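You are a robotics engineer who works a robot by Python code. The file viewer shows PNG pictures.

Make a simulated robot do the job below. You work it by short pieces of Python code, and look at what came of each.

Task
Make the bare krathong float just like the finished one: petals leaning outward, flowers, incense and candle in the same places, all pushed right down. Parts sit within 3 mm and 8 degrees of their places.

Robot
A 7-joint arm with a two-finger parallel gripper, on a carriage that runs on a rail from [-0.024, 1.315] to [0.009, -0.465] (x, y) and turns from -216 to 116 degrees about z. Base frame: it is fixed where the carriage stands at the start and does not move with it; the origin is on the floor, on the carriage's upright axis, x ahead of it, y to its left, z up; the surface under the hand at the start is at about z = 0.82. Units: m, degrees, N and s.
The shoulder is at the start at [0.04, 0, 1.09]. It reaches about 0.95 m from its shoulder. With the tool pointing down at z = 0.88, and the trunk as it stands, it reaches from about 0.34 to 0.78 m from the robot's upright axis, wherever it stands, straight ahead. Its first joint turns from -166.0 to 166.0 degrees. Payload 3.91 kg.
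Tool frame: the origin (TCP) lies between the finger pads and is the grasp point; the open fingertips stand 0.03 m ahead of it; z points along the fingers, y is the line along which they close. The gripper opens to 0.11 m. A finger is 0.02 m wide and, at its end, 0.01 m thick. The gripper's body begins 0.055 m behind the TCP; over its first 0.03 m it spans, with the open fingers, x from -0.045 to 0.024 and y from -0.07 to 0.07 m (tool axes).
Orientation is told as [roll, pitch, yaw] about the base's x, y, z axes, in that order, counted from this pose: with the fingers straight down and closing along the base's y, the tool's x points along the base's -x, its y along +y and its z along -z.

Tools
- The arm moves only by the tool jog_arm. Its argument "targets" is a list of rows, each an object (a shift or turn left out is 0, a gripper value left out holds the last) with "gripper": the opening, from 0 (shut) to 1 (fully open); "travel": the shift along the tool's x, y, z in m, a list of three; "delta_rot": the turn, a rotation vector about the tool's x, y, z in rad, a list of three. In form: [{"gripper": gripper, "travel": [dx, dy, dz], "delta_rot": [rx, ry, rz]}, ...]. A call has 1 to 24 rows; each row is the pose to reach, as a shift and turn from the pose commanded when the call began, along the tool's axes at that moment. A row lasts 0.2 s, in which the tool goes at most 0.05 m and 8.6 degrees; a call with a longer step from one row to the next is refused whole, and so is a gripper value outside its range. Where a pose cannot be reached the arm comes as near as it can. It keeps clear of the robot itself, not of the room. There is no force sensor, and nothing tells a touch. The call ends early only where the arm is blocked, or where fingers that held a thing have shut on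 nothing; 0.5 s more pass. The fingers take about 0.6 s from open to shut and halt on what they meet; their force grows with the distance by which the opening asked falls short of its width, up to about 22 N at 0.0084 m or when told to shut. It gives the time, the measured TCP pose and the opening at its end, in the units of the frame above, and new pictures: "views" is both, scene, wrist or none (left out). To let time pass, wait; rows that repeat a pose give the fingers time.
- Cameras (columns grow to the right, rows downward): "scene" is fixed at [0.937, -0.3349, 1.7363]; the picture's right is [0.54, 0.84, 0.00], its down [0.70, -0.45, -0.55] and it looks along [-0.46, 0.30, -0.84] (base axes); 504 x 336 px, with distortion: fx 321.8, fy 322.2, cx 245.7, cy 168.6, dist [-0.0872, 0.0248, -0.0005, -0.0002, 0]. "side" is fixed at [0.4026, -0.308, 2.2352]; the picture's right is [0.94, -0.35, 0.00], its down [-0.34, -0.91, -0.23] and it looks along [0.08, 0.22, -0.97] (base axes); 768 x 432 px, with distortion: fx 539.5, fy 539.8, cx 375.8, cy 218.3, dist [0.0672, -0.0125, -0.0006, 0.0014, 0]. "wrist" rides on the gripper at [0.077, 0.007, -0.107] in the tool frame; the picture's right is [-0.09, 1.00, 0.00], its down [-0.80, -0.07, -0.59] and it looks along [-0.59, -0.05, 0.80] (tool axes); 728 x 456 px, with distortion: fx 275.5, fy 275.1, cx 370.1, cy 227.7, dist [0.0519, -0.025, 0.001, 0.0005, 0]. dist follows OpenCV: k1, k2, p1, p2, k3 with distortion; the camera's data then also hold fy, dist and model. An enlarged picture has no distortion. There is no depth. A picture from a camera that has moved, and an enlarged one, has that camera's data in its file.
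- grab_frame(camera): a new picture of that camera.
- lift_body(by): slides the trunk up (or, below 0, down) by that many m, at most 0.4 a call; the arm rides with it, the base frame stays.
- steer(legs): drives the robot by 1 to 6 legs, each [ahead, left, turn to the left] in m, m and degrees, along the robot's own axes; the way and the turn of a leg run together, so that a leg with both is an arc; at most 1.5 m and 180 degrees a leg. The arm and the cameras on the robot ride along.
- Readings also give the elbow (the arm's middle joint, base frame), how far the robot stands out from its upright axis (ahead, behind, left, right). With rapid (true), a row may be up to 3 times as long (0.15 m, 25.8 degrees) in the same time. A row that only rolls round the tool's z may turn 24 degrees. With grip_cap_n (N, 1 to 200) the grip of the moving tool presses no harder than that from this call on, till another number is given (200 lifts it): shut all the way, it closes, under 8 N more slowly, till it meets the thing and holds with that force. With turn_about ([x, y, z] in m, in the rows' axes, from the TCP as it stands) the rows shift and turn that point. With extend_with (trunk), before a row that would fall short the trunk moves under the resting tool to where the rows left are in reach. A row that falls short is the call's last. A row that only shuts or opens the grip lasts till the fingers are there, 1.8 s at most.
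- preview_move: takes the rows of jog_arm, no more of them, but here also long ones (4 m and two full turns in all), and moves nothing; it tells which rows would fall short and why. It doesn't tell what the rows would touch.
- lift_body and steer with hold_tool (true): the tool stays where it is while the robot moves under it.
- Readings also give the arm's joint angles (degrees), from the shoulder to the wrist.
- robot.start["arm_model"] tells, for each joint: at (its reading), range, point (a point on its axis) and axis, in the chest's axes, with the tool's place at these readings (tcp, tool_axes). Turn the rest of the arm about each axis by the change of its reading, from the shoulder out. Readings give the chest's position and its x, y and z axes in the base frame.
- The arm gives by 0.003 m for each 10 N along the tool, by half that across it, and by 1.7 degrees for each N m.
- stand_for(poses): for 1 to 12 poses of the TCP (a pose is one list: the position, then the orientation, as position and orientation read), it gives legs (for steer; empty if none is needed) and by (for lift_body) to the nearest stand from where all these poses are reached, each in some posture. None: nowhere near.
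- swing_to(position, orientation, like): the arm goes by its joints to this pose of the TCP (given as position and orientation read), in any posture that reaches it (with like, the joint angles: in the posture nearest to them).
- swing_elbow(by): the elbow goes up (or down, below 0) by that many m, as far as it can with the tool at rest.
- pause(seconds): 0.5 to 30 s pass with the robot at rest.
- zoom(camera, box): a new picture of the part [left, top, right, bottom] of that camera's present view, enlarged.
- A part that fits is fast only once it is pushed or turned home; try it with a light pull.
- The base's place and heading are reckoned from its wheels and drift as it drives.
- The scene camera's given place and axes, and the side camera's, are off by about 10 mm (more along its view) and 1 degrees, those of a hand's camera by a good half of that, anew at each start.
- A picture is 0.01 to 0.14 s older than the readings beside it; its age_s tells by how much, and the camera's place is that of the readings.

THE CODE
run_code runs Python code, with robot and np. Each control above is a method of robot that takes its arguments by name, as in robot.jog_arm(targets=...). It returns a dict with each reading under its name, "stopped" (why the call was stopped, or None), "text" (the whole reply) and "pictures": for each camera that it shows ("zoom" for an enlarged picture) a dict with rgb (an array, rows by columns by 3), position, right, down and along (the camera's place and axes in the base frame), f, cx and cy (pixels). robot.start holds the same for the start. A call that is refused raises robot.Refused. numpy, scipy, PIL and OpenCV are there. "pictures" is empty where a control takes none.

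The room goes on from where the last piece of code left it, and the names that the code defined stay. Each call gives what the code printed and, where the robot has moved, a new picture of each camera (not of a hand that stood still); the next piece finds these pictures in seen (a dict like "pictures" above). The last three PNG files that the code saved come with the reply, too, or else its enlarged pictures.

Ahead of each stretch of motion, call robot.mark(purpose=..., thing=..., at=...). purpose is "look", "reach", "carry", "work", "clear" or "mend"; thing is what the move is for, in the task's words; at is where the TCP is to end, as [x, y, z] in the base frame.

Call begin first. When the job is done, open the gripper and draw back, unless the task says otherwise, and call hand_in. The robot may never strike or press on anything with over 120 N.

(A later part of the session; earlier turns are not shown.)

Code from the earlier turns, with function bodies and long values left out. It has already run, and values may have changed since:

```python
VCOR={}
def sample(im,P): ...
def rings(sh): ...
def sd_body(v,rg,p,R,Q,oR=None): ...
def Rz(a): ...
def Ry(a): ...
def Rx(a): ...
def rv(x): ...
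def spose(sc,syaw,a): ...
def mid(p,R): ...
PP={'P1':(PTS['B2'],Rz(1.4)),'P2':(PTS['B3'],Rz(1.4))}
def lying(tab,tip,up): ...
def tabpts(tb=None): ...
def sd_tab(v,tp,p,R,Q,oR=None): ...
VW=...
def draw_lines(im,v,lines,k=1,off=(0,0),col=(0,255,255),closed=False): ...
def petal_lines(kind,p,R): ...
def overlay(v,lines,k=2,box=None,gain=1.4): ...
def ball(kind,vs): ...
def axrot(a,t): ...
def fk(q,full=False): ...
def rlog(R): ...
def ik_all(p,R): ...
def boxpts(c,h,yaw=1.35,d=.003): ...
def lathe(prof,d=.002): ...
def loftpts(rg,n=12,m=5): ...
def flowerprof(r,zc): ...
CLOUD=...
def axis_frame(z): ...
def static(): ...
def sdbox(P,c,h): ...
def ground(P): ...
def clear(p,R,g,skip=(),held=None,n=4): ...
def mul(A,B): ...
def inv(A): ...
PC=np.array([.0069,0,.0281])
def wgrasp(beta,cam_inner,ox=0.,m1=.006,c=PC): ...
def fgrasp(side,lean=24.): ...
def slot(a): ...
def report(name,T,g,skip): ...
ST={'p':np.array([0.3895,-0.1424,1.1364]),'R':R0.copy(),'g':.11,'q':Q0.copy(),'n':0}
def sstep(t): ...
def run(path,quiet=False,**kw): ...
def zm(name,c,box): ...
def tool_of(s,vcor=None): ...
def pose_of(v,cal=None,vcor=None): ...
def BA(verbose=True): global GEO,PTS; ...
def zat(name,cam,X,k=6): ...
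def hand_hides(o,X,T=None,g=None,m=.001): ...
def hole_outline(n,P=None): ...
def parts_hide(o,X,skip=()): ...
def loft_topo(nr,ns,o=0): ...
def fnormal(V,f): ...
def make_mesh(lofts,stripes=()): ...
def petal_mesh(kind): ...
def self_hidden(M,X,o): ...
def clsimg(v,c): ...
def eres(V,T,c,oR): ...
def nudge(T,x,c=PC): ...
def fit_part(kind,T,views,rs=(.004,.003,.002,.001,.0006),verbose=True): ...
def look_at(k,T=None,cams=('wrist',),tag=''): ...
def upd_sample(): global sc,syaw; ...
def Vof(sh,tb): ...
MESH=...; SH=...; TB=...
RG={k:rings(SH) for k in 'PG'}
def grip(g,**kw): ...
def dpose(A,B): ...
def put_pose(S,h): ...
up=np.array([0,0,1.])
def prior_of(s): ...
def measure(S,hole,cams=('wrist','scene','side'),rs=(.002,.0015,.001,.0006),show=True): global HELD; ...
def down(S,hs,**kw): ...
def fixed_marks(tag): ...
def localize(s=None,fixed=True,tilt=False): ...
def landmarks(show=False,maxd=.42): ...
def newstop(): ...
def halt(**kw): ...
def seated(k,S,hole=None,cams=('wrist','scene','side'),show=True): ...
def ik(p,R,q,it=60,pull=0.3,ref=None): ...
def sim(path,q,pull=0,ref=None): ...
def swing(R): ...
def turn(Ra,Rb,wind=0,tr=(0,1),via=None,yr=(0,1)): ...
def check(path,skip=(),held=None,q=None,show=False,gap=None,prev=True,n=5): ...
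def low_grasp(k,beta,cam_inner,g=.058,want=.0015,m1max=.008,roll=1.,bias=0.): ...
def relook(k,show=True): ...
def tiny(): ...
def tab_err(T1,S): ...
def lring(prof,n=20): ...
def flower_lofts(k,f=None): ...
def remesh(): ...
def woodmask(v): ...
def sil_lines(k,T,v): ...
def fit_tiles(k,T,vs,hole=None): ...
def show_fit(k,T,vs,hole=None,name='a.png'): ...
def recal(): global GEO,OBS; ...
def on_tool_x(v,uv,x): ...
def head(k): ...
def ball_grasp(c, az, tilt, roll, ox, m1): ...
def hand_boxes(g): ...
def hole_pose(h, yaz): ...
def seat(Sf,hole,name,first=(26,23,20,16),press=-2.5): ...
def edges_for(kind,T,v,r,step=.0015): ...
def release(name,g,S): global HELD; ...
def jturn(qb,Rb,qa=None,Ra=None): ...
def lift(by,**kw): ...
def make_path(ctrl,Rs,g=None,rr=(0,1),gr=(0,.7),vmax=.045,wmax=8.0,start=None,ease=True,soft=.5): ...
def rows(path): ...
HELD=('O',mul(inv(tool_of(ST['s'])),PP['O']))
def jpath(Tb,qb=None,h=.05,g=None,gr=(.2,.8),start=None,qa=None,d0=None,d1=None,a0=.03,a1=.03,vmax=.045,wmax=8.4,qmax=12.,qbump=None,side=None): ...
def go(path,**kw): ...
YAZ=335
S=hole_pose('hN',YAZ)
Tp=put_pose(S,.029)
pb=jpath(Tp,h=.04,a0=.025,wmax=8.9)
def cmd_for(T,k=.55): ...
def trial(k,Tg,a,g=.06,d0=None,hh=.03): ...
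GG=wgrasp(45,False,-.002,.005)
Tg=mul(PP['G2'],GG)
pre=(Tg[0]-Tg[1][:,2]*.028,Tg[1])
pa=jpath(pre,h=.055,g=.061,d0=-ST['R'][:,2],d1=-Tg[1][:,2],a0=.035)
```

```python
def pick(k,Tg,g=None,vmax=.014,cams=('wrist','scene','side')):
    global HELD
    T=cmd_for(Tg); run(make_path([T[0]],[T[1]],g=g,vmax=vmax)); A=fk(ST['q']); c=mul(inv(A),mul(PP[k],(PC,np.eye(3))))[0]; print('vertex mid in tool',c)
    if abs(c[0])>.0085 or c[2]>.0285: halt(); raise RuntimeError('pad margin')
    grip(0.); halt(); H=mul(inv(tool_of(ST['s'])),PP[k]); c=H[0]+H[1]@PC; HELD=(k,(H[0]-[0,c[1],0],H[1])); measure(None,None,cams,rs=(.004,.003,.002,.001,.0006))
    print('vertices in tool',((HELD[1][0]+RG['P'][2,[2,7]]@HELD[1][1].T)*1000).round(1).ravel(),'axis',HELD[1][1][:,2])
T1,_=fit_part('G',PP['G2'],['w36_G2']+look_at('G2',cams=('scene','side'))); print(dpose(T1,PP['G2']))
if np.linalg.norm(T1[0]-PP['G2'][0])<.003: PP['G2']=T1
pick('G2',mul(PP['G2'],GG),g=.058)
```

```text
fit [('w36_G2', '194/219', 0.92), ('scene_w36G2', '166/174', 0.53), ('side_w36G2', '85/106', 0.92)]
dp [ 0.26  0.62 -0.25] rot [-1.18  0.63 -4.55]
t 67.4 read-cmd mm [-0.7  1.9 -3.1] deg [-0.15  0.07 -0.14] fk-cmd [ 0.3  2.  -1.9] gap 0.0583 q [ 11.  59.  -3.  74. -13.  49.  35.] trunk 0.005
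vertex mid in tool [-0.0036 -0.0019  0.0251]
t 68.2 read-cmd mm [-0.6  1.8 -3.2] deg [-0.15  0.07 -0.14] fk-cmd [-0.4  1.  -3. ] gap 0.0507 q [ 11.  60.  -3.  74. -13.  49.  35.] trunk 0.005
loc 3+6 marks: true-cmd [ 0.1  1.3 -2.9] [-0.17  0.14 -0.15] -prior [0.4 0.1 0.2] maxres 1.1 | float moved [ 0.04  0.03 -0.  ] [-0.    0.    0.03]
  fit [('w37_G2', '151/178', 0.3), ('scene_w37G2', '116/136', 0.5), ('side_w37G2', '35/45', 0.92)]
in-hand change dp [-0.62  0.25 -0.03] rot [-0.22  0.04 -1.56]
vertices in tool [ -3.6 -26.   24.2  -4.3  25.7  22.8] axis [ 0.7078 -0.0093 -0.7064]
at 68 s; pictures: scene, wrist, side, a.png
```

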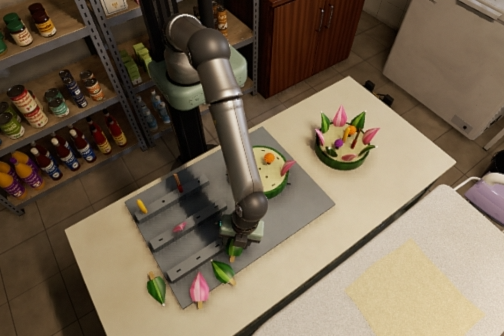

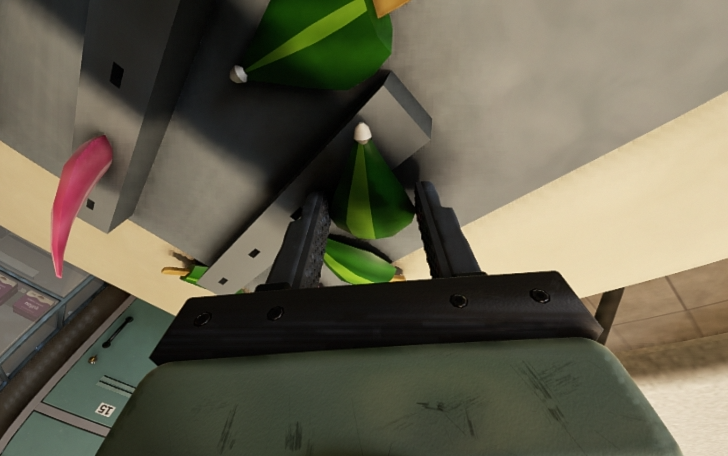

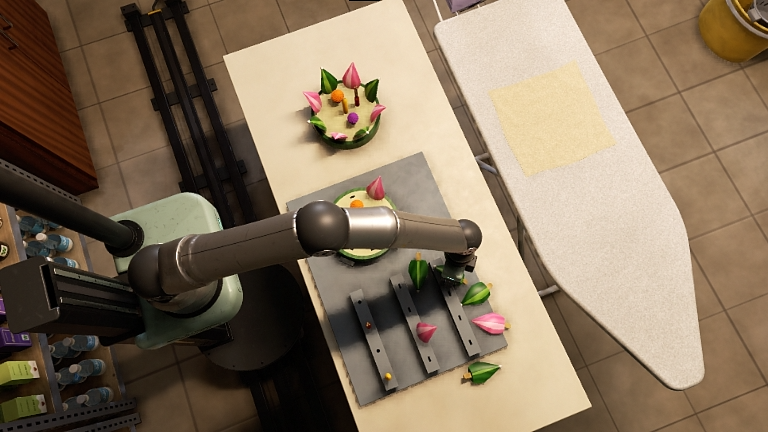

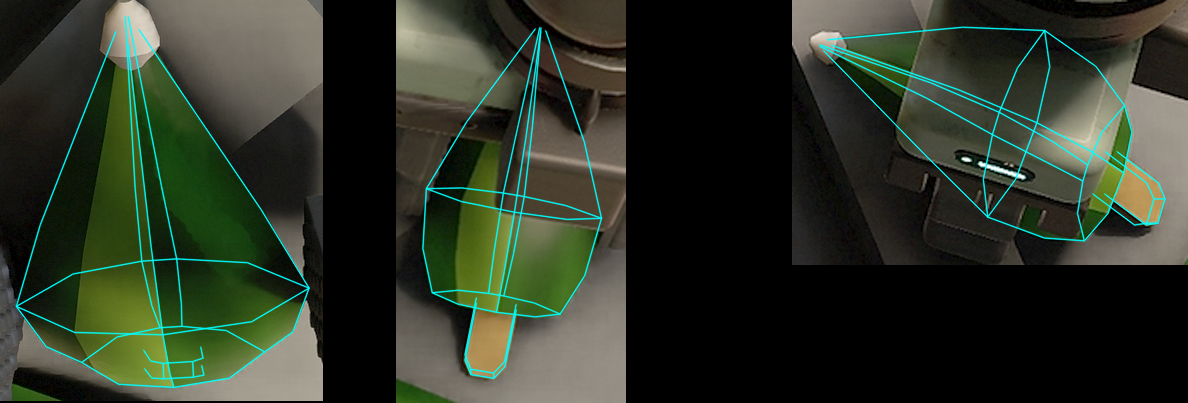

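```python
def arc(Tb,skip=(),held=None,gap=None,want=18,hs=(.03,.05,.07,.09,.11,.13),**kw):
    if 'qb' not in kw: kw['qb']=min([q for q in ik_all(*Tb) if q[5]>0],key=lambda x:np.abs(x-kw.get('qa',ST['q'])).sum()+3*abs(x[2]))
    p0=kw['start'][0] if 'start' in kw else ST['p']
    for h in hs:
        dense=jpath(Tb,h=h,**{**kw,'vmax':.015}); bad=None
        for p,R,g in dense:
            d=min(np.linalg.norm(p-p0),np.linalg.norm(p-Tb[0])); c=clear(p,R,gap or g,skip,held,1)[0]
            if c[0]<min(want,(d-.004)*1000*.22): bad=(c,round(d,3)); break
        if bad is None: break
    print('arc h',h,bad); path=jpath(Tb,h=h,**kw); q=check(path,skip,held,kw.get('qa'),gap=gap,prev=False,n=4); ST['qend']=q
    if bad: raise RuntimeError('no clear arc')
    return path
def to_slot(a,name,**kw):
    k=HELD[0]; S=slot(a); pb=arc(put_pose(S,.029),[k],HELD,ST['r']['finger_gap'],**kw)
    robot.mark(purpose='carry',thing=name,at=put_pose(S,0)[0].tolist())
    go(pb); halt(); return measure(slot(a),'s%d'%a,rs=(.003,.002,.001,.0006))
T1=to_slot(90,'green petal')
```

```text
arc h 0.11 None
14 rows; end q [ 24.  41.  20. 117.  48.  44.  38.] elbow [ 0.3 -0.1  1.4] max dq [2. 5. 2. 5. 8. 5. 3.] min|q6| 44
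    [(7.3, 'HELD', 'float', 13), (14.3, 'HELD', 'G3', 0), (14.8, 'HELD', 'O', 13), (15.7, 'tip+', 'P1', 13)]
t 71.4 read-cmd mm [-1.6  0.9  1.3] deg [0.04 0.1  0.37] fk-cmd [-1.8  1.9  1.3] gap 0.0507 q [ 26.  42.  22. 117.  46.  44.  40.] trunk 0.005
loc 0+6 marks: true-cmd [-1.7  1.3  1. ] [0.03 0.06 0.28] -prior [0. 0. 0.] maxres 0.3 | float moved [-0.03 -0.04 -0.  ] [0.   0.   0.01]
  fit [('w38_G2', '161/177', 0.55), ('scene_w38G2', '85/93', 1.0), ('side_w38G2', '46/60', 0.95)]
in-hand change dp [-0.02  0.05 -0.06] rot [0.1  0.03 0.15]
to place dp [ 1.33  1.81 29.95] rot [ 0.15 -0.    0.42] tab end [1.33 1.87 7.95]
at 71 s; pictures: scene, wrist, side, a.png
```

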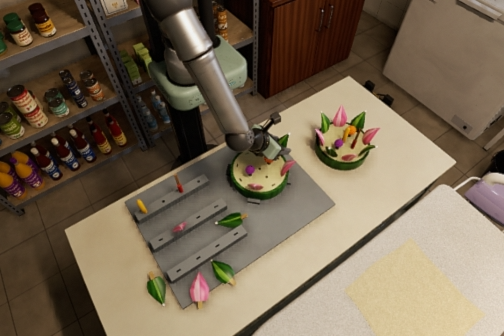

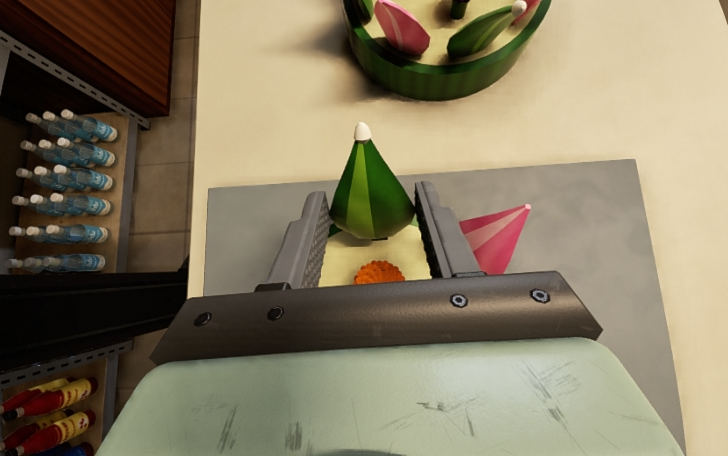

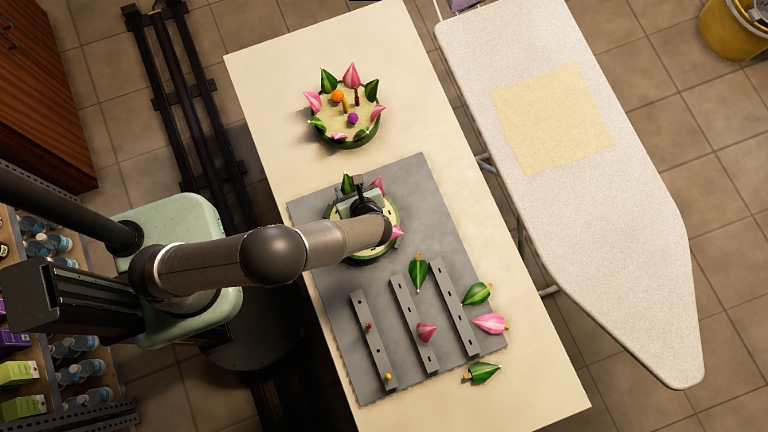

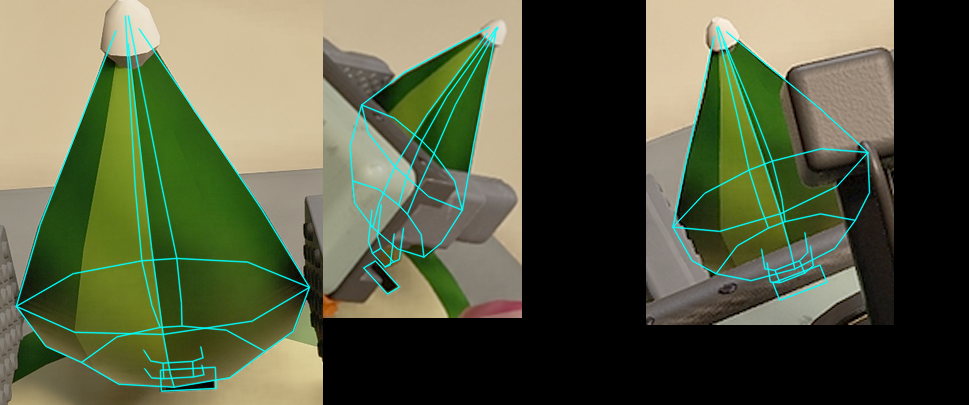

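```python
def finish(a,name,g=.0552,press=-2.5):
    h='s%d'%a; e=tab_err(mul(tool_of(ST['s']),HELD[1]),slot(a))
    for i in range(3):
        if e[2]<4.5 and abs(e[0])<1.4 and abs(e[1])<2: break
        T=cmd_for(put_pose(slot(a),.024)); run(make_path([T[0]],[T[1]],vmax=.006)); halt(); e=tab_err(measure(slot(a),h),slot(a))
    else: print('not lined up'); return
    if seat(lambda:slot(a),h,name,first=(23,21,18,15),press=press): release(name,g,slot(a))
finish(90,'green petal')
```

```text
t 72.3 read-cmd mm [ 0.6  1.8 -0.3] deg [-0.07  0.16  0.1 ] fk-cmd [0.  1.8 0.3] gap 0.0507 q [ 26.  43.  22. 117.  47.  43.  39.] trunk 0.005
loc 0+5 marks: true-cmd [ 0.2  1.7 -0.1] [-0.02  0.14  0.04] -prior [0. 0. 0.] maxres 0.3 | float moved [0.   0.01 0.  ] [-0.    0.   -0.01]
  fit [('w39_G2', '168/177', 0.49), ('scene_w39G2', '84/93', 0.96), ('side_w39G2', '50/60', 1.03)]
in-hand change dp [-0.02 -0.04  0.62] rot [-0.11 -0.31 -0.31]
to place dp [ 0.93 -1.13 23.95] rot [-0.   -0.28 -0.41] tab end [ 1.04 -1.13  1.96]
t 73.5 read-cmd mm [-0.2  0.2 -0.2] deg [ 0.22  0.03 -0.  ] fk-cmd [ 0.5  0.2 -0. ] gap 0.0507 q [ 26.  44.  21. 117.  46.  42.  38.] trunk 0.005
loc 0+4 marks: true-cmd [ 0.5 -0.  -0.2] [0.2  0.08 0.07] -prior [0. 0. 0.] maxres 0.1 | float moved [0.03 0.02 0.  ] [ 0.   -0.   -0.02]
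  fit [('w40_G2', '166/176', 0.43), ('scene_w40G2', '83/93', 1.03), ('side_w40G2', '44/61', 0.99)]
in-hand change dp [ 0.04  0.02 -0.18] rot [ 0.11 -0.07  0.21]
to place dp [-0.78 -0.31 14.74] rot [ 0.11 -0.29  0.27] tab end [-0.67 -0.27 -7.26]
t 74.6 read-cmd mm [0.9 0.8 2.6] deg [-0.08 -0.05 -0.  ] fk-cmd [0.9 0.3 2.7] gap 0.0507 q [ 26.  46.  21. 117.  47.  40.  37.] trunk 0.005
loc 0+4 marks: true-cmd [0.7 0.4 2.6] [-0.1  -0.04 -0.17] -prior [0. 0. 0.] maxres 0.2 | float moved [0.13 0.04 0.  ] [ 0.    0.   -0.07]
  fit [('w41_G2', '162/177', 0.34), ('scene_w41G2', '85/94', 0.95), ('side_w41G2', '46/57', 0.49)]
in-hand change dp [-0.22 -0.01  0.53] rot [ 0.01  0.22 -0.07]
to place dp [ 0.02 -0.26  0.71] rot [-0.07  0.43 -0.21] tab end [ -0.14  -0.29 -21.29]
t 75.3 read-cmd mm [-0.2  1.2 -0.5] deg [ 0.02 -0.05 -0.  ] fk-cmd [-0.5  1.6  0.1] gap 0.0558 q [ 26.  46.  22. 117.  47.  40.  37.] trunk 0.005
loc 0+4 marks: true-cmd [-0.6  1.3 -0.3] [ 0.04 -0.02 -0.12] -prior [0. 0. 0.] maxres 0.4 | float moved [ 0.02 -0.02  0.  ] [ 0.    0.   -0.02]
  fit [('w42_G2', '177/194', 0.44), ('scene_w42G2', '66/93', 1.55), ('side_w42G2', '17/72', 2.54)]
G2 sits dp [0.19 0.1  0.8 ] rot [ 0.06  0.76 -0.14]
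at 75 s; pictures: scene, wrist, side, a.png
```

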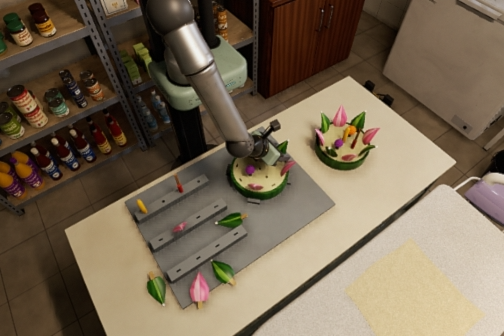

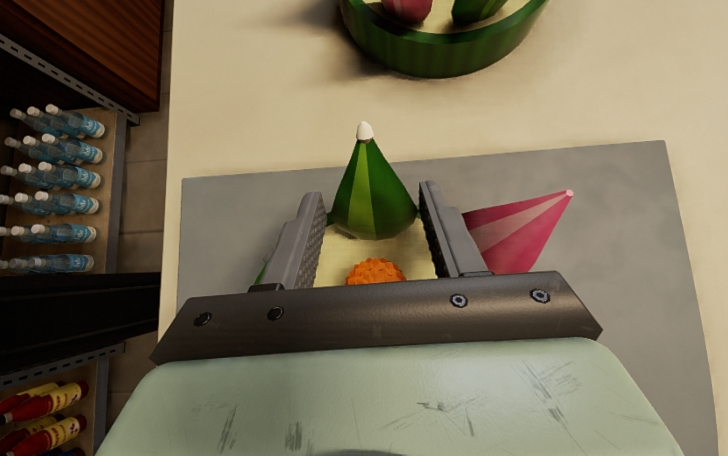

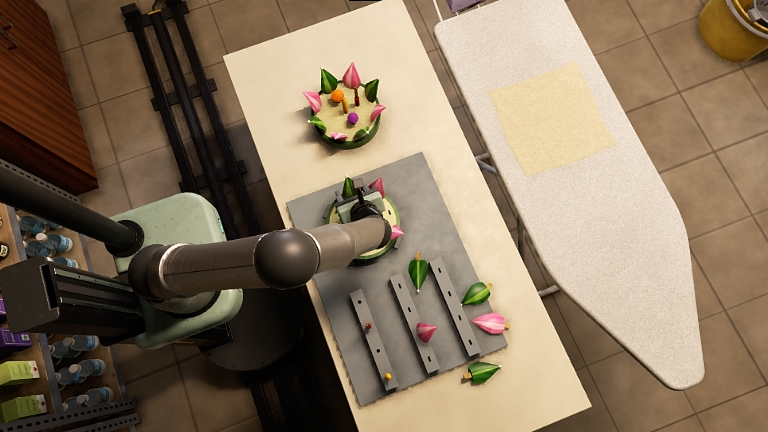

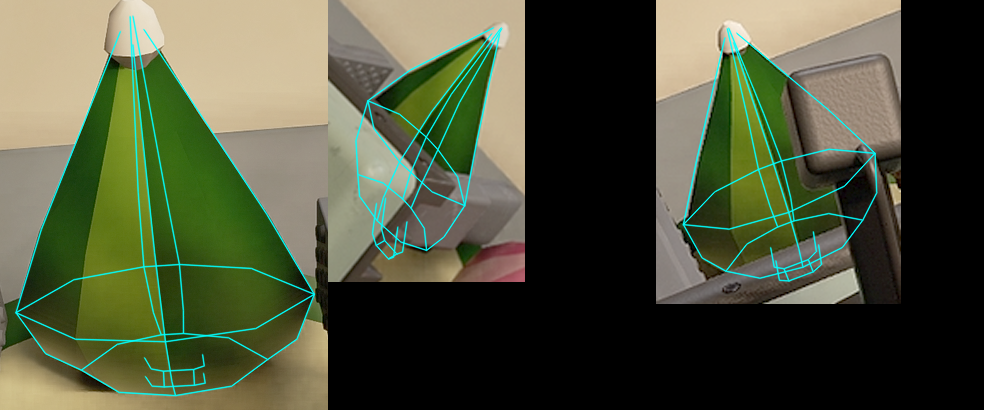

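```python
SH[:20]*=1.0045; TB*=1.006; RG={k:rings(SH) for k in 'PG'}; MESH.update({k:petal_mesh(k) for k in 'PG'}); PC[:]=[.0071,0,.02806]
CLOUD['P']=CLOUD['G']=np.vstack([loftpts(RG['P']),loftpts(tabpts().reshape(3,4,3),8,4)])
for k in ('G1','G3','G4','P2','P3'):
    VW[k]=look_at(k,cams=('scene','side')); T,_=fit_part(k[0],PP[k],VW[k],(.002,.001,.0006)); print(k,dpose(T,PP[k])); PP[k]=T
tiny()
def sols(T,q3s=(-35,0,35)):
    out=[]
    for q in ik_all(*T):
        for q3 in q3s:
            x=q.copy()
            for i in range(25):
                J=fk(x,True)[2]; n=np.linalg.svd(J)[2][-1]
                if abs(n[2])<.03: break
                x=x+n*np.clip((q3-x[2])/n[2],-12,12); x,e=ik(*T,x,5,0)
            if e<3e-4 and not any(np.abs(x-o).max()<8 for o in out): out.append(x)
    return out
for ci in (False,True):
    Tg=low_grasp('G3',45,ci,.058,.0018); H=mul(inv(Tg),PP['G3']); Tp=mul(slot(0),inv(H)); print(clear(*Tp,.0505,['G3']))
    print(' pick',[q.round(0) for q in ik_all(*Tg) if q[5]>0]); print(' put',[q.round(0) for q in sols(Tp) if q[5]>0])
```

```text
fit [('scene_w42G1', '247/249', 0.49), ('side_w42G1', '243/249', 0.48)]
G1 dp [-0.26 -0.01 -0.05] rot [-0.21  0.16 -0.46]
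  fit [('scene_w42G3', '245/251', 0.5), ('side_w42G3', '245/249', 0.47)]
G3 dp [ 0.73 -0.14 -0.81] rot [-0.11 -0.67  0.19]
  fit [('scene_w42G4', '238/245', 0.51), ('side_w42G4', '235/249', 0.47)]
G4 dp [ 0.08  0.01 -0.11] rot [ 0.05 -0.65  0.23]
  fit [('scene_w42P2', '107/166', 0.51), ('side_w42P2', '241/244', 0.37)]
P2 dp [ 0.06  0.09 -0.47] rot [ 0.08  0.31 -0.22]
  fit [('scene_w42P3', '276/285', 0.55), ('side_w42P3', '273/281', 0.46)]
P3 dp [ 0.3  -0.22 -0.75] rot [-0.16 -0.5  -0.08]
G3 grasp ox 0.0040 m1 0.0050 tilt 21 [(-5.9, 'cam', 'P2'), (1.9, 'tip-', 'ground'), (3.0, 'tip+', 'G3'), (3.9, 'tip+', 'ground')]
[(2.8, 'tip+', 'P4'), (3.2, 'tip-', 'P1'), (14.6, 'tip+', 'float'), (20.5, 'rail', 'O')]
 pick [array([ 26.,  62.,  -0.,  72.,  28.,  32., -60.]), array([ 31.,  63.,   8.,  72.,  15.,  31., -52.])]
 put []
G3 grasp ox -0.0040 m1 0.0050 tilt 21 [(1.9, 'tip+', 'ground'), (3.0, 'tip-', 'G3'), (3.9, 'tip-', 'ground'), (15.7, 'tip+', 'P3')]
[(2.8, 'tip-', 'P4'), (3.2, 'tip+', 'P1'), (14.6, 'tip-', 'float'), (20.5, 'rail', 'O')]
 pick [array([ 25.,  62.,  -1.,  72.,  30.,  33., 119.]), array([ 29.,  62.,   4.,  72.,  21.,  31., 124.])]
 put []
at 75 s; pictures: a.png
```

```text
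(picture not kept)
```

```python
Tg=mul(PP['P2'],fgrasp(1,22.)); pre=(Tg[0]-Tg[1][:,2]*.07,Tg[1])
pa=arc(pre,g=.04,d1=-Tg[1][:,2],a0=.04,gr=(.3,.8))
robot.mark(purpose='reach',thing='pink petal in the rack',at=Tg[0].tolist())
go(pa); halt(); seated('G2',slot(90),cams=('scene','side')); relook('P2')
Tg=mul(PP['P2'],fgrasp(1,22.)); T=cmd_for(Tg,.3); path=make_path([T[0]],[T[1]],g=.028,gr=(0,1),vmax=.025); check(path,prev=False)
run(path); grip(0.); halt(); HELD=('P2',mul(inv(tool_of(ST['s'])),PP['P2'])); T1=measure(None,None)
```

```text
arc h 0.03 None
14 rows; end q [ 20.  59. -11.  62.  -2.  81.  61.] elbow [ 0.36 -0.13  1.3 ] max dq [1. 3. 3. 7. 6. 6. 3.] min|q6| 40
    [(2.7, 'tip+', 'G2', 0), (6.5, 'tip+', 'P1', 0), (11.3, 'tip+', 'P2', 13), (17.3, 'tip+', 'P4', 5)]
t 78.5 read-cmd mm [0.4 1.8 0.8] deg [-0.06  0.05 -0.01] fk-cmd [1.1 1.4 1.5] gap 0.0417 q [ 20.  60. -13.  62.  -1.  81.  61.] trunk 0.005
loc 6+11 marks: true-cmd [1.3 1.2 0.8] [ 0.07 -0.03 -0.13] -prior [ 0.5 -0.1 -0.5] maxres 1.4 | float moved [-0.   -0.02 -0.  ] [ 0.   -0.    0.01]
  fit [('scene_w43G2', '171/212', 0.5), ('side_w43G2', '141/220', 0.43)]
G2 sits dp [ 0.01 -0.39 -0.17] rot [-0.25  0.05 -0.55]
  fit [('scene_w42P2', '98/166', 0.56), ('side_w42P2', '231/239', 0.44), ('w43_P2', '157/202', 0.71)]
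P2 moved dp [0.05 0.07 0.28] rot [ 0.07 -0.25  0.04]
5 rows; end q [ 20.  61. -13.  71.  -1.  70.  61.] elbow [ 0.37 -0.13  1.29] max dq [0. 1. 0. 3. 0. 3. 0.] min|q6| 70
    [(3.7, 'fing+', 'P2', 4), (8.4, 'tip+', 'rackB', 4), (31.1, 'tip+', 'ground', 4), (60.1, 'fing+', 'rackC', 4), (105.4, 'tip+', 'G3', 1)]
t 79.9 read-cmd mm [-1.2  1.7 -1.3] deg [-0.12  0.38 -0.1 ] fk-cmd [-0.2  1.9 -1. ] gap 0.0289 q [ 21.  61. -12.  71.  -2.  71.  62.] trunk 0.005
t 80.4 read-cmd mm [-1.5  1.6 -1.2] deg [-0.12  0.38 -0.1 ] fk-cmd [-0.6  1.2 -0.8] gap 0.0141 q [ 21.  61. -12.  71.  -2.  71.  62.] trunk 0.005
loc 4+13 marks: true-cmd [-0.5  1.2 -1. ] [-0.03  0.3  -0.22] -prior [0.3 0.2 0. ] maxres 0.8 | float moved [-0.02 -0.   -0.  ] [ 0.   -0.   -0.01]
  fit [('w44_P2', '65/122', 1.25)]
in-hand change dp [1.84 1.36 3.87] rot [-2.22 -0.72  1.33]
at 80 s; pictures: scene, wrist, side, a.png
```

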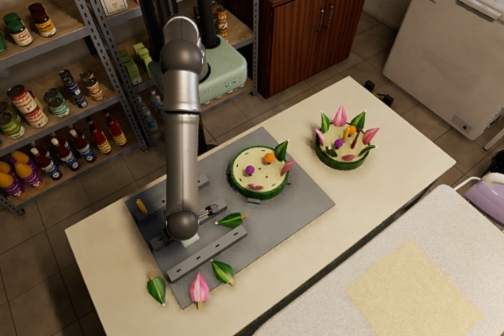

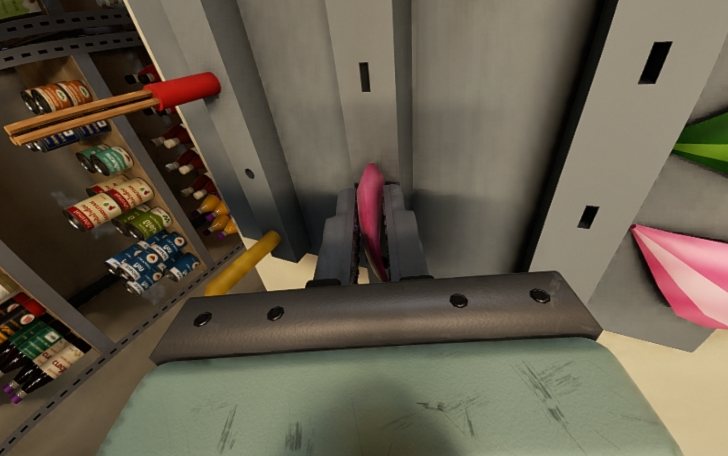

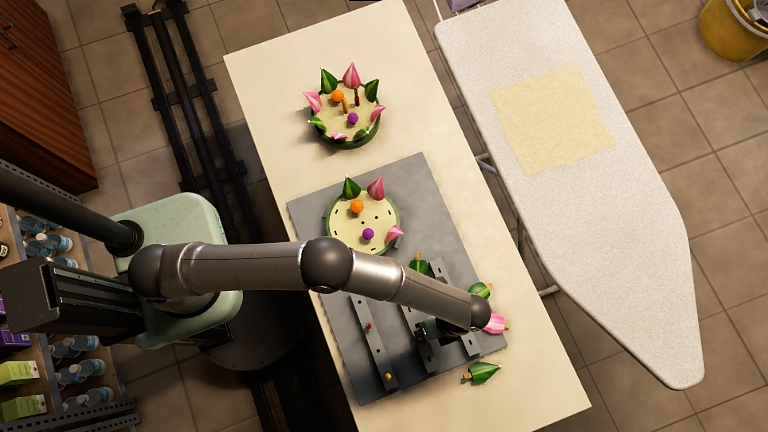

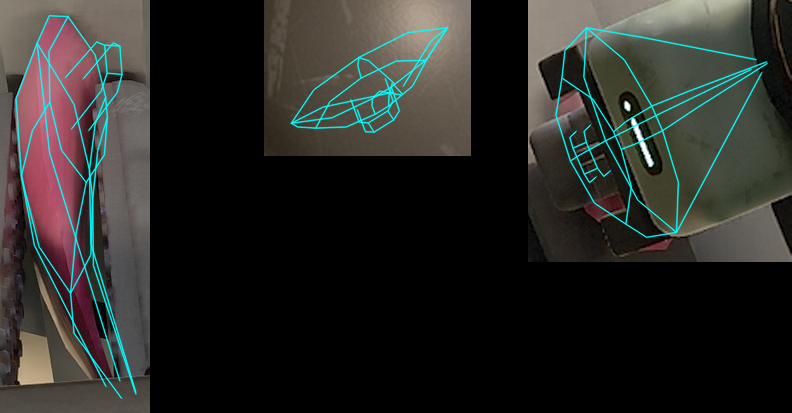

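```python
_ef=edges_for; STRICT=[False]
def edges_for(kind,T,v,r,step=.0015):
    c=_ef(kind,T,v,r,step)
    if c is None or not STRICT[0] or not len(c['t']): return c
    ok=np.zeros(len(c['t']),bool)
    for cl in set(c['cl']):
        m=clsimg(v,cl); i=c['cl']==cl; ok[i]=sample(m,(c['q']-2.5*c['n'])[i][:,None])[:,0]>.5
    return {k:(x[ok] if isinstance(x,np.ndarray) else x) for k,x in c.items()}
STRICT[0]=True
T0=mul(Tg,inv(fgrasp(1,22.))); T0=(T0[0],T0[1]@Ry(-2.6)); A=tool_of(ST['s']); T1,_=fit_part('P',T0,ST['vs'][:1],(.001,.0006)); print(dpose(T1,T0)); HELD=('P2',mul(inv(A),T0))
p1=make_path([ST['p']+up*.026],[ST['R']],vmax=.016); q=ik(*p1[-1][:2],ST['q'],8,0)[0]; S=slot(135)
pb=arc(put_pose(S,.030),['P2'],HELD,.014,start=p1[-1],qa=q)
robot.mark(purpose='carry',thing='pink petal',at=put_pose(S,0)[0].tolist())
path=p1[:-1]+pb
if len(path)>24: pb=arc(put_pose(S,.030),['P2'],HELD,.014,start=p1[-1],qa=q,wmax=8.4*(len(pb)-1.5)/(23.3-len(p1))); path=p1[:-1]+pb
go(path); halt(); T1=measure(slot(135),'s135',rs=(.003,.002,.001,.0006))
```

```text
fit [('w44_P2', '67/140', 0.51)]
dp [-0.94 -1.05 -2.41] rot [ 0.36 -0.22  0.08]
arc h 0.03 None
20 rows; end q [-27.  26.  -4. 138. -74.  22.  50.] elbow [0.22 0.09 1.46] max dq [4. 3. 2. 5. 6. 3. 6.] min|q6| 22
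    [(8.2, 'HELD', 'float', 19), (18.1, 'HELD', 'O', 16), (20.0, 'HELD', 'rackB', 0), (20.4, 'HELD', 'G2', 19)]
t 85.5 read-cmd mm [ 0.9  1.5 -0.6] deg [ 0.19  0.26 -0.14] fk-cmd [ 1.3  0.2 -0.1] gap 0.0141 q [-27.  26.  -4. 137. -73.  22.  48.] trunk 0.005
loc 8+12 marks: true-cmd [ 1.4  0.3 -0.3] [ 0.22  0.24 -0.18] -prior [ 0.2  0.3 -0. ] maxres 0.8 | float moved [-0.02 -0.02 -0.  ] [ 0.  0. -0.]
  fit [('w45_P2', '54/130', 0.69), ('scene_w45P2', '141/165', 0.48), ('side_w45P2', '58/88', 0.49)]
in-hand change dp [ 0.11 -0.13 -0.24] rot [-0.39 -0.09 -0.29]
to place dp [-0.47 -1.3  29.39] rot [-0.38 -0.41 -0.47] tab end [-0.32 -1.45  7.39]
at 85 s; pictures: scene, wrist, side, a.png
```

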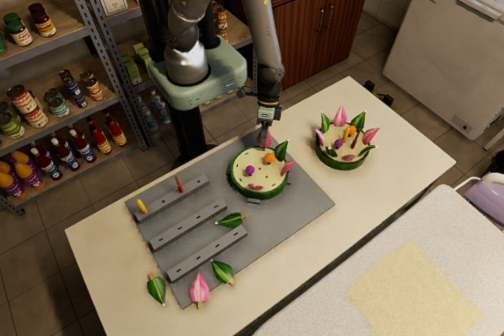

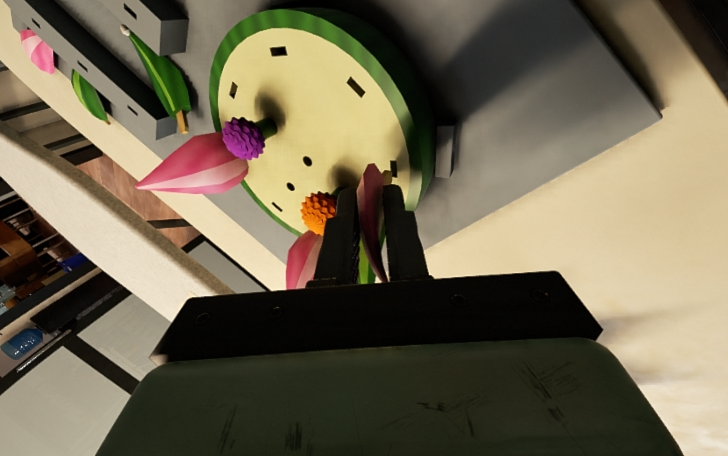

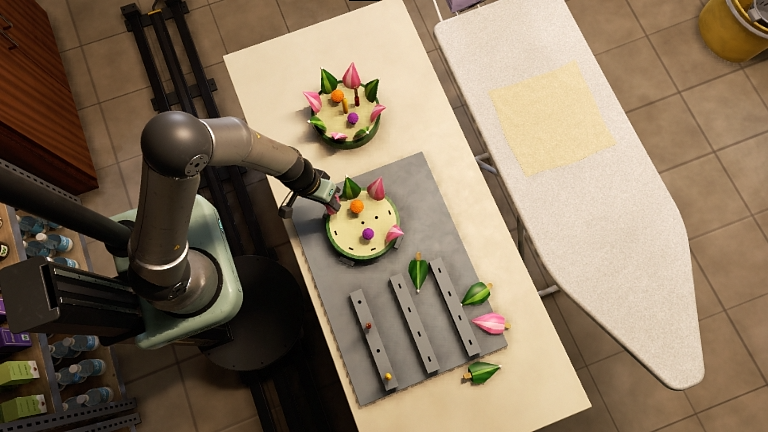

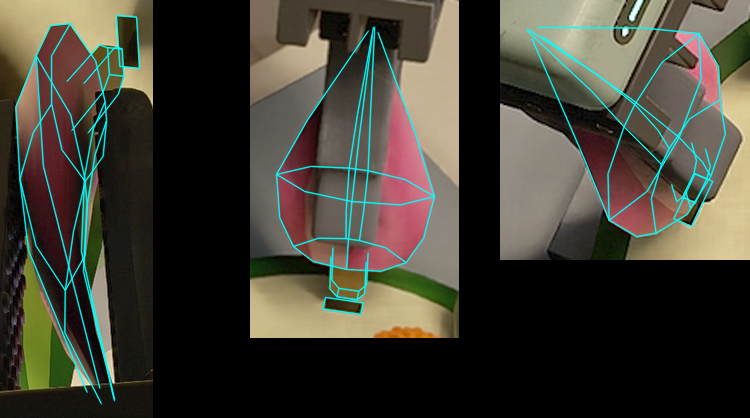

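```python
print(clear(*put_pose(slot(135),0),.026,['P2']))
finish(135,'pink petal',g=.026,press=-3); STRICT[0]=False
for beta in (42,50):
    Tg=low_grasp('P3',beta,False,.058,.0018); H=mul(inv(Tg),PP['P3']); Tp=mul(slot(225),inv(H)); print(clear(*Tp,.056,['P3']))
    print(' pick',[q.round(0) for q in ik_all(*Tg) if q[5]>0]); print(' put',[q.round(0) for q in ik_all(*Tp) if q[5]>0])
print((PP['P3'][0]+RG['P'][2,[2,7]]@PP['P3'][1].T))
```

```text
[(5.1, 'tip+', 'float'), (18.5, 'tip-', 'O'), (30.4, 'tip-', 'G2'), (44.5, 'tip+', 'ground')]
t 86.4 read-cmd mm [ 1.4 -0.2 -0.5] deg [ 0.03  0.11 -0.13] fk-cmd [ 1.2 -0.4  0.3] gap 0.0141 q [-28.  27.  -5. 138. -76.  22.  51.] trunk 0.005
loc 8+12 marks: true-cmd [ 1.  -0.1 -0.2] [-0.01  0.01 -0.11] -prior [-0.3  0.3 -0. ] maxres 0.7 | float moved [ 0.03 -0.01 -0.  ] [ 0.    0.   -0.02]
  fit [('w46_P2', '51/130', 0.79), ('scene_w46P2', '137/167', 0.49), ('side_w46P2', '66/88', 0.53)]
in-hand change dp [ 0.   -0.02  0.02] rot [0.02 0.14 0.11]
to place dp [-0.49  0.22 24.07] rot [0.04 0.33 0.11] tab end [-0.62  0.24  2.07]
t 87.5 read-cmd mm [ 1.3  0.9 -0.6] deg [-0.    0.25  0.13] fk-cmd [ 0.3  1.2 -0.2] gap 0.0141 q [-29.  29.  -5. 137. -78.  21.  53.] trunk 0.005
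loc 8+12 marks: true-cmd [ 0.4  0.5 -0.5] [-0.01  0.23  0.1 ] -prior [-0.1 -0.3  0. ] maxres 1.6 | float moved [-0.03  0.02 -0.  ] [0.   0.   0.03]
  fit [('w47_P2', '38/128', 0.58), ('scene_w47P2', '120/151', 0.53), ('side_w47P2', '56/85', 0.5)]
in-hand change dp [-0.23  0.03 -0.02] rot [ 0.32  0.32 -0.3 ]
to place dp [ 0.1  -0.23 14.53] rot [ 0.48  0.17 -0.16] tab end [ 0.03 -0.04 -7.47]
t 88.9 read-cmd mm [1.  1.  3.1] deg [-0.45 -0.06 -0.32] fk-cmd [0.7 1.7 2.9] gap 0.0141 q [-31.  32.  -7. 137. -84.  20.  61.] trunk 0.005
loc 8+12 marks: true-cmd [0.2 1.5 2.6] [-0.41 -0.17 -0.32] -prior [-0.2 -0.  -0.3] maxres 0.7 | float moved [-0.03  0.37 -0.  ] [ 0.   -0.   -0.17]
  fit [('w48_P2', '20/126', 0.56), ('scene_w48P2', '110/140', 0.52), ('side_w48P2', '56/84', 0.51)]
in-hand change dp [0.03 0.11 0.06] rot [-0.01 -0.07  0.05]
to place dp [ 0.34 -0.32  0.04] rot [ 0.07  0.44 -0.11] tab end [  0.17  -0.3  -21.96]
t 89.6 read-cmd mm [ 0.6  2.7 -0.8] deg [-0.17  0.23  0.28] fk-cmd [ 0.4  1.8 -0. ] gap 0.0259 q [-30.  32.  -7. 137. -84.  19.  60.] trunk 0.005
loc 8+12 marks: true-cmd [ 0.3  1.5 -0.6] [-0.12  0.28  0.2 ] -prior [-0.2 -0.3 -0.2] maxres 0.8 | float moved [ 0.    0.04 -0.  ] [ 0. -0.  0.]
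  fit [('w49_P2', '32/183', 1.46), ('scene_w49P2', '106/134', 0.87), ('side_w49P2', '38/78', 1.88)]
P2 sits dp [0.44 0.03 0.49] rot [ 0.16  1.49 -2.67]
P3 grasp ox 0.0065 m1 0.0030 tilt 24 [(1.9, 'tip+', 'ground'), (3.0, 'tip-', 'P3'), (7.8, 'tip-', 'ground'), (19.8, 'tip+', 'G3')]
[(11.5, 'fing-', 'V'), (14.8, 'tip+', 'float'), (28.8, 'box', 'O'), (35.3, 'rail', 'P4')]
 pick [array([22., 64., -6., 68., -1., 24.,  4.]), array([ 25.,  64.,  -1.,  68., -11.,  24.,  11.]), array([ 28.,  64.,   4.,  68., -21.,  25.,  17.])]
 put [array([ -9.,  47.,  -1., 107., -26.,  64., -18.])]
P3 grasp ox 0.0055 m1 0.0030 tilt 17 [(1.9, 'tip+', 'ground'), (3.0, 'tip-', 'P3'), (7.8, 'tip-', 'ground'), (20.2, 'tip+', 'G3')]
[(7.0, 'fing-', 'V'), (14.3, 'tip+', 'float'), (15.5, 'box', 'O'), (29.0, 'rail', 'P4')]
 pick [array([24., 68., -2., 58., -5., 38.,  5.])]
 put [array([-10.,  51.,  -1., 103., -28.,  72., -16.])]
[[ 0.6829 -0.36    0.8431]
 [ 0.7068 -0.3141  0.8386]]
at 90 s; pictures: scene, wrist, side, a.png
```

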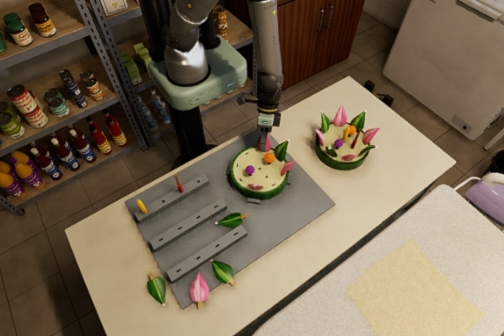

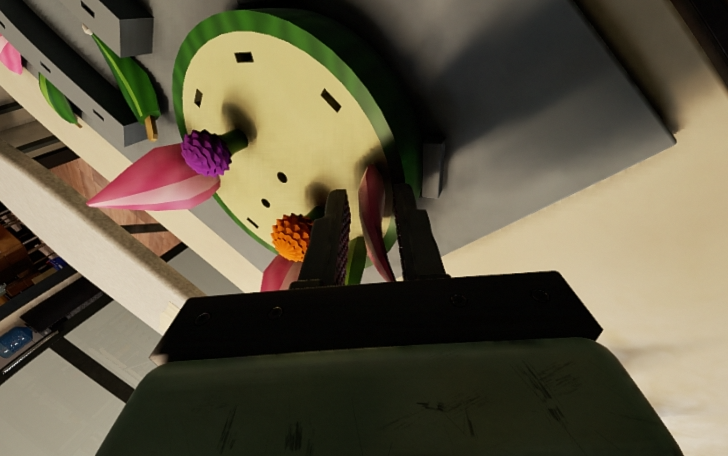

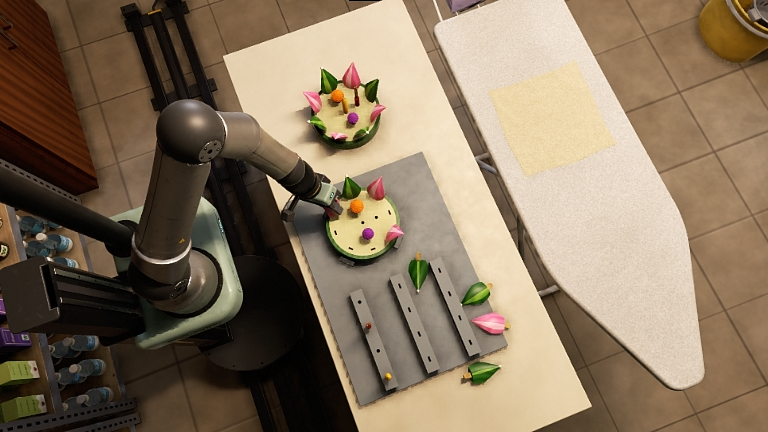

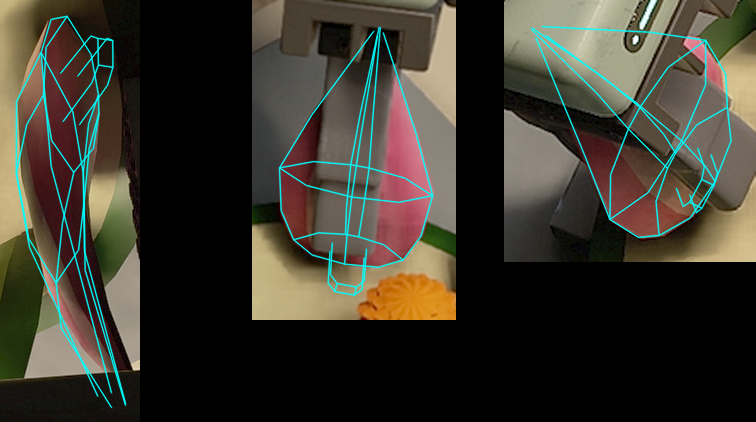

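```python
PP['P2']=slot(135)
Tg=low_grasp('P3',45,False,.058,.0012,roll=.2); pre=(Tg[0]+up*.02,Tg[1])
p1=make_path([ST['p']-ST['R'][:,2]*.045],[ST['R']],vmax=.025); q=ik(*p1[-1][:2],ST['q'],8,0)[0]
pa=arc(pre,g=.061,d0=-ST['R'][:,2],a0=.02,gr=(.2,.8),start=p1[-1],qa=q); path=p1[:-1]+pa; check(path,prev=False)
robot.mark(purpose='reach',thing='pink petal lying on the mat',at=Tg[0].tolist())
go(path); halt(); seated('P2',slot(135),cams=('scene','side')); relook('P3')
```

```text
P3 grasp ox 0.0035 m1 0.0055 tilt 21 [(1.3, 'tip+', 'ground'), (2.4, 'tip-', 'ground'), (3.1, 'tip+', 'P3'), (19.0, 'tip+', 'G3')]
arc h 0.13 ((2.0, 'tip+', 'P2'), np.float64(0.016))
18 rows; end q [28. 63.  3. 66. -7. 30.  5.] elbow [ 0.35 -0.17  1.28] max dq [ 5.  4.  2.  6. 10.  4.  9.] min|q6| 23
    [(2.8, 'tip+', 'P2', 0), (12.4, 'tip-', 'P3', 17), (21.2, 'tip+', 'ground', 17), (24.6, 'tip+', 'G3', 17)]
Traceback (most recent call last):
  File "code61", line 5, in <module>
    pa=arc(pre,g=.061,d0=-ST['R'][:,2],a0=.02,gr=(.2,.8),start=p1[-1],qa=q); path=p1[:-1]+pa; check(path,prev=False)
  File "code55", line 12, in arc
    if bad: raise RuntimeError('no clear arc')
            ^^^^^^^^^^^^^^^^^^^^^^^^^^^^^^^^^^
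RuntimeError: no clear arc
at 90 s; pictures: none, as the robot has not moved
```

```python
d=-ST['R'][:,2]; p1=[(ST['p']+d*s,ST['R'],ST['g']) for s in (.01,.032,.06)]; q=ik(*p1[-1][:2],ST['q'],8,0)[0]
pa=arc(pre,g=.061,d0=d,a0=.025,gr=(.2,.8),start=p1[-1],qa=q,hs=(.02,.04,.06)); path=p1+pa[1:]; check(path,prev=False)
robot.mark(purpose='reach',thing='pink petal lying on the mat',at=Tg[0].tolist())
go(path); halt(); seated('P2',slot(135),cams=('scene','side')); relook('P3')
```

```text
arc h 0.02 None
17 rows; end q [ 31.  64.   8.  66. -16.  30.  10.] elbow [ 0.35 -0.18  1.28] max dq [5. 3. 2. 6. 7. 2. 6.] min|q6| 25
    [(7.8, 'tip+', 'P2', 0), (12.4, 'tip-', 'P3', 16), (21.2, 'tip+', 'ground', 16), (24.6, 'tip+', 'G3', 16)]
19 rows; end q [ 31.  64.   9.  66. -16.  30.  11.] elbow [ 0.35 -0.18  1.28] max dq [ 5.  5.  3.  6. 11.  4.  9.] min|q6| 19
    [(5.1, 'tip-', 'P2', 0), (12.4, 'tip-', 'P3', 18), (14.7, 'tip+', 'float', 0), (21.2, 'tip+', 'ground', 18), (21.8, 'tip-', 'O', 0)]
t 93.8 read-cmd mm [-1.   0.9 -1.3] deg [-0.06  0.15  0.27] fk-cmd [-1.   0.8 -1. ] gap 0.0611 q [ 31.  64.   8.  66. -16.  30.  11.] trunk 0.005
loc 2+12 marks: true-cmd [-0.8  0.9 -1.1] [0.02 0.19 0.17] -prior [0.2 0.4 0.2] maxres 1.1 | float moved [ 1.67 -1.29 -0.  ] [ 0.    0.   -0.14]
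  fit [('scene_w50P2', '250/252', 0.5), ('side_w50P2', '233/239', 0.49)]
P2 sits dp [ 0.3  -0.25  0.44] rot [-0.01  3.34  0.1 ]
  fit [('scene_w42P3', '272/285', 0.79), ('side_w42P3', '274/281', 0.5), ('w50_P3', '245/262', 0.29)]
P3 moved dp [-0.14  0.08  0.22] rot [0.12 0.3  0.23]
at 94 s; pictures: scene, wrist, side, a.png
```

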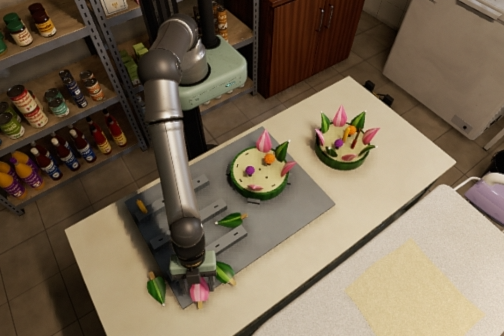

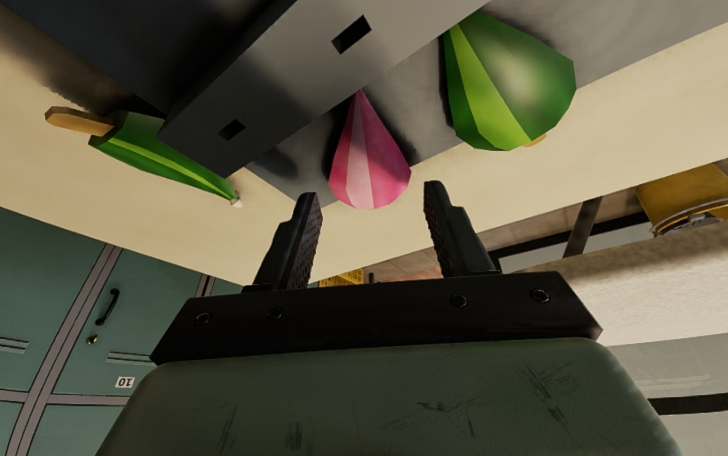

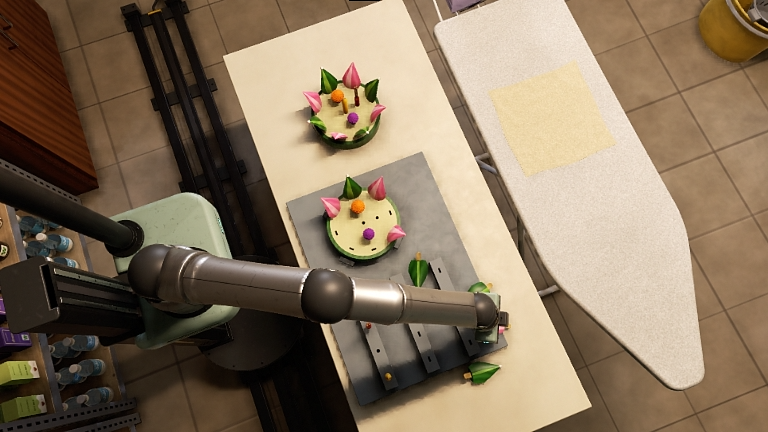

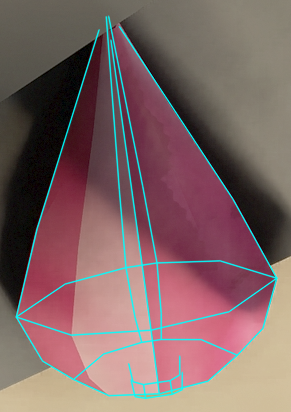

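```python
Tg=low_grasp('P3',45,False,.058,.0015,roll=.2); pick('P3',Tg,vmax=.008)
for k in ('G3','G4'): VW[k]+=look_at(k)
for k,a in (('P1',45),('P4',315),('G2',90)): seated(k,slot(a),cams=('scene','side'),show=False)
PP['V']=(PTS['hS'].copy(),np.eye(3)); PP['O']=(PTS['hN'].copy(),np.eye(3)); show_fit('P3',mul(tool_of(ST['s']),HELD[1]),ST['vs'])
```

```text
P3 grasp ox 0.0045 m1 0.0055 tilt 21 [(1.6, 'tip+', 'ground'), (2.9, 'tip-', 'ground'), (3.1, 'tip+', 'P3'), (19.7, 'tip+', 'G3')]
t 95.0 read-cmd mm [-1.3  0.9 -1.3] deg [-0.09  0.05 -0.23] fk-cmd [-2.   0.9 -1.8] gap 0.0611 q [ 31.  66.   8.  66. -16.  28.  12.] trunk 0.005
vertex mid in tool [0.0025 0.0006 0.0239]
t 96.0 read-cmd mm [-1.1  1.2 -1.1] deg [-0.09  0.05 -0.23] fk-cmd [-1.5  0.5 -1.1] gap 0.0504 q [ 31.  66.   8.  66. -16.  28.  12.] trunk 0.005
loc 2+12 marks: true-cmd [-1.4  1.3 -1.2] [-0.12  0.09 -0.24] -prior [-0.1  0.6 -0.3] maxres 1.5 | float moved [-0.01  0.02 -0.  ] [0.   0.   0.02]
  fit [('w51_P3', '197/211', 0.35), ('scene_w51P3', '136/171', 0.98), ('side_w51P3', '48/57', 0.52)]
in-hand change dp [-0.23  0.21 -0.35] rot [-0.01  0.42  0.  ]
vertices in tool [  2.1 -26.2  22.9   3.7  25.7  26.2] axis [ 0.7118  0.0227 -0.702 ]
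  fit [('scene_w51P1', '147/199', 0.55), ('side_w51P1', '204/244', 0.33)]
P1 sits dp [ 0.13 -0.42  0.05] rot [-0.02  1.87 -2.28]
  fit [('scene_w51P4', '106/192', 0.53), ('side_w51P4', '180/212', 0.48)]
P4 sits dp [ 0.6  -0.65  0.48] rot [-0.01  3.02 -0.02]
  fit [('scene_w51G2', '153/212', 0.5), ('side_w51G2', '139/220', 0.46)]
G2 sits dp [ 0.41 -0.52 -0.07] rot [-0.22  1.05 -0.87]
at 96 s; pictures: scene, wrist, side, a.png
```

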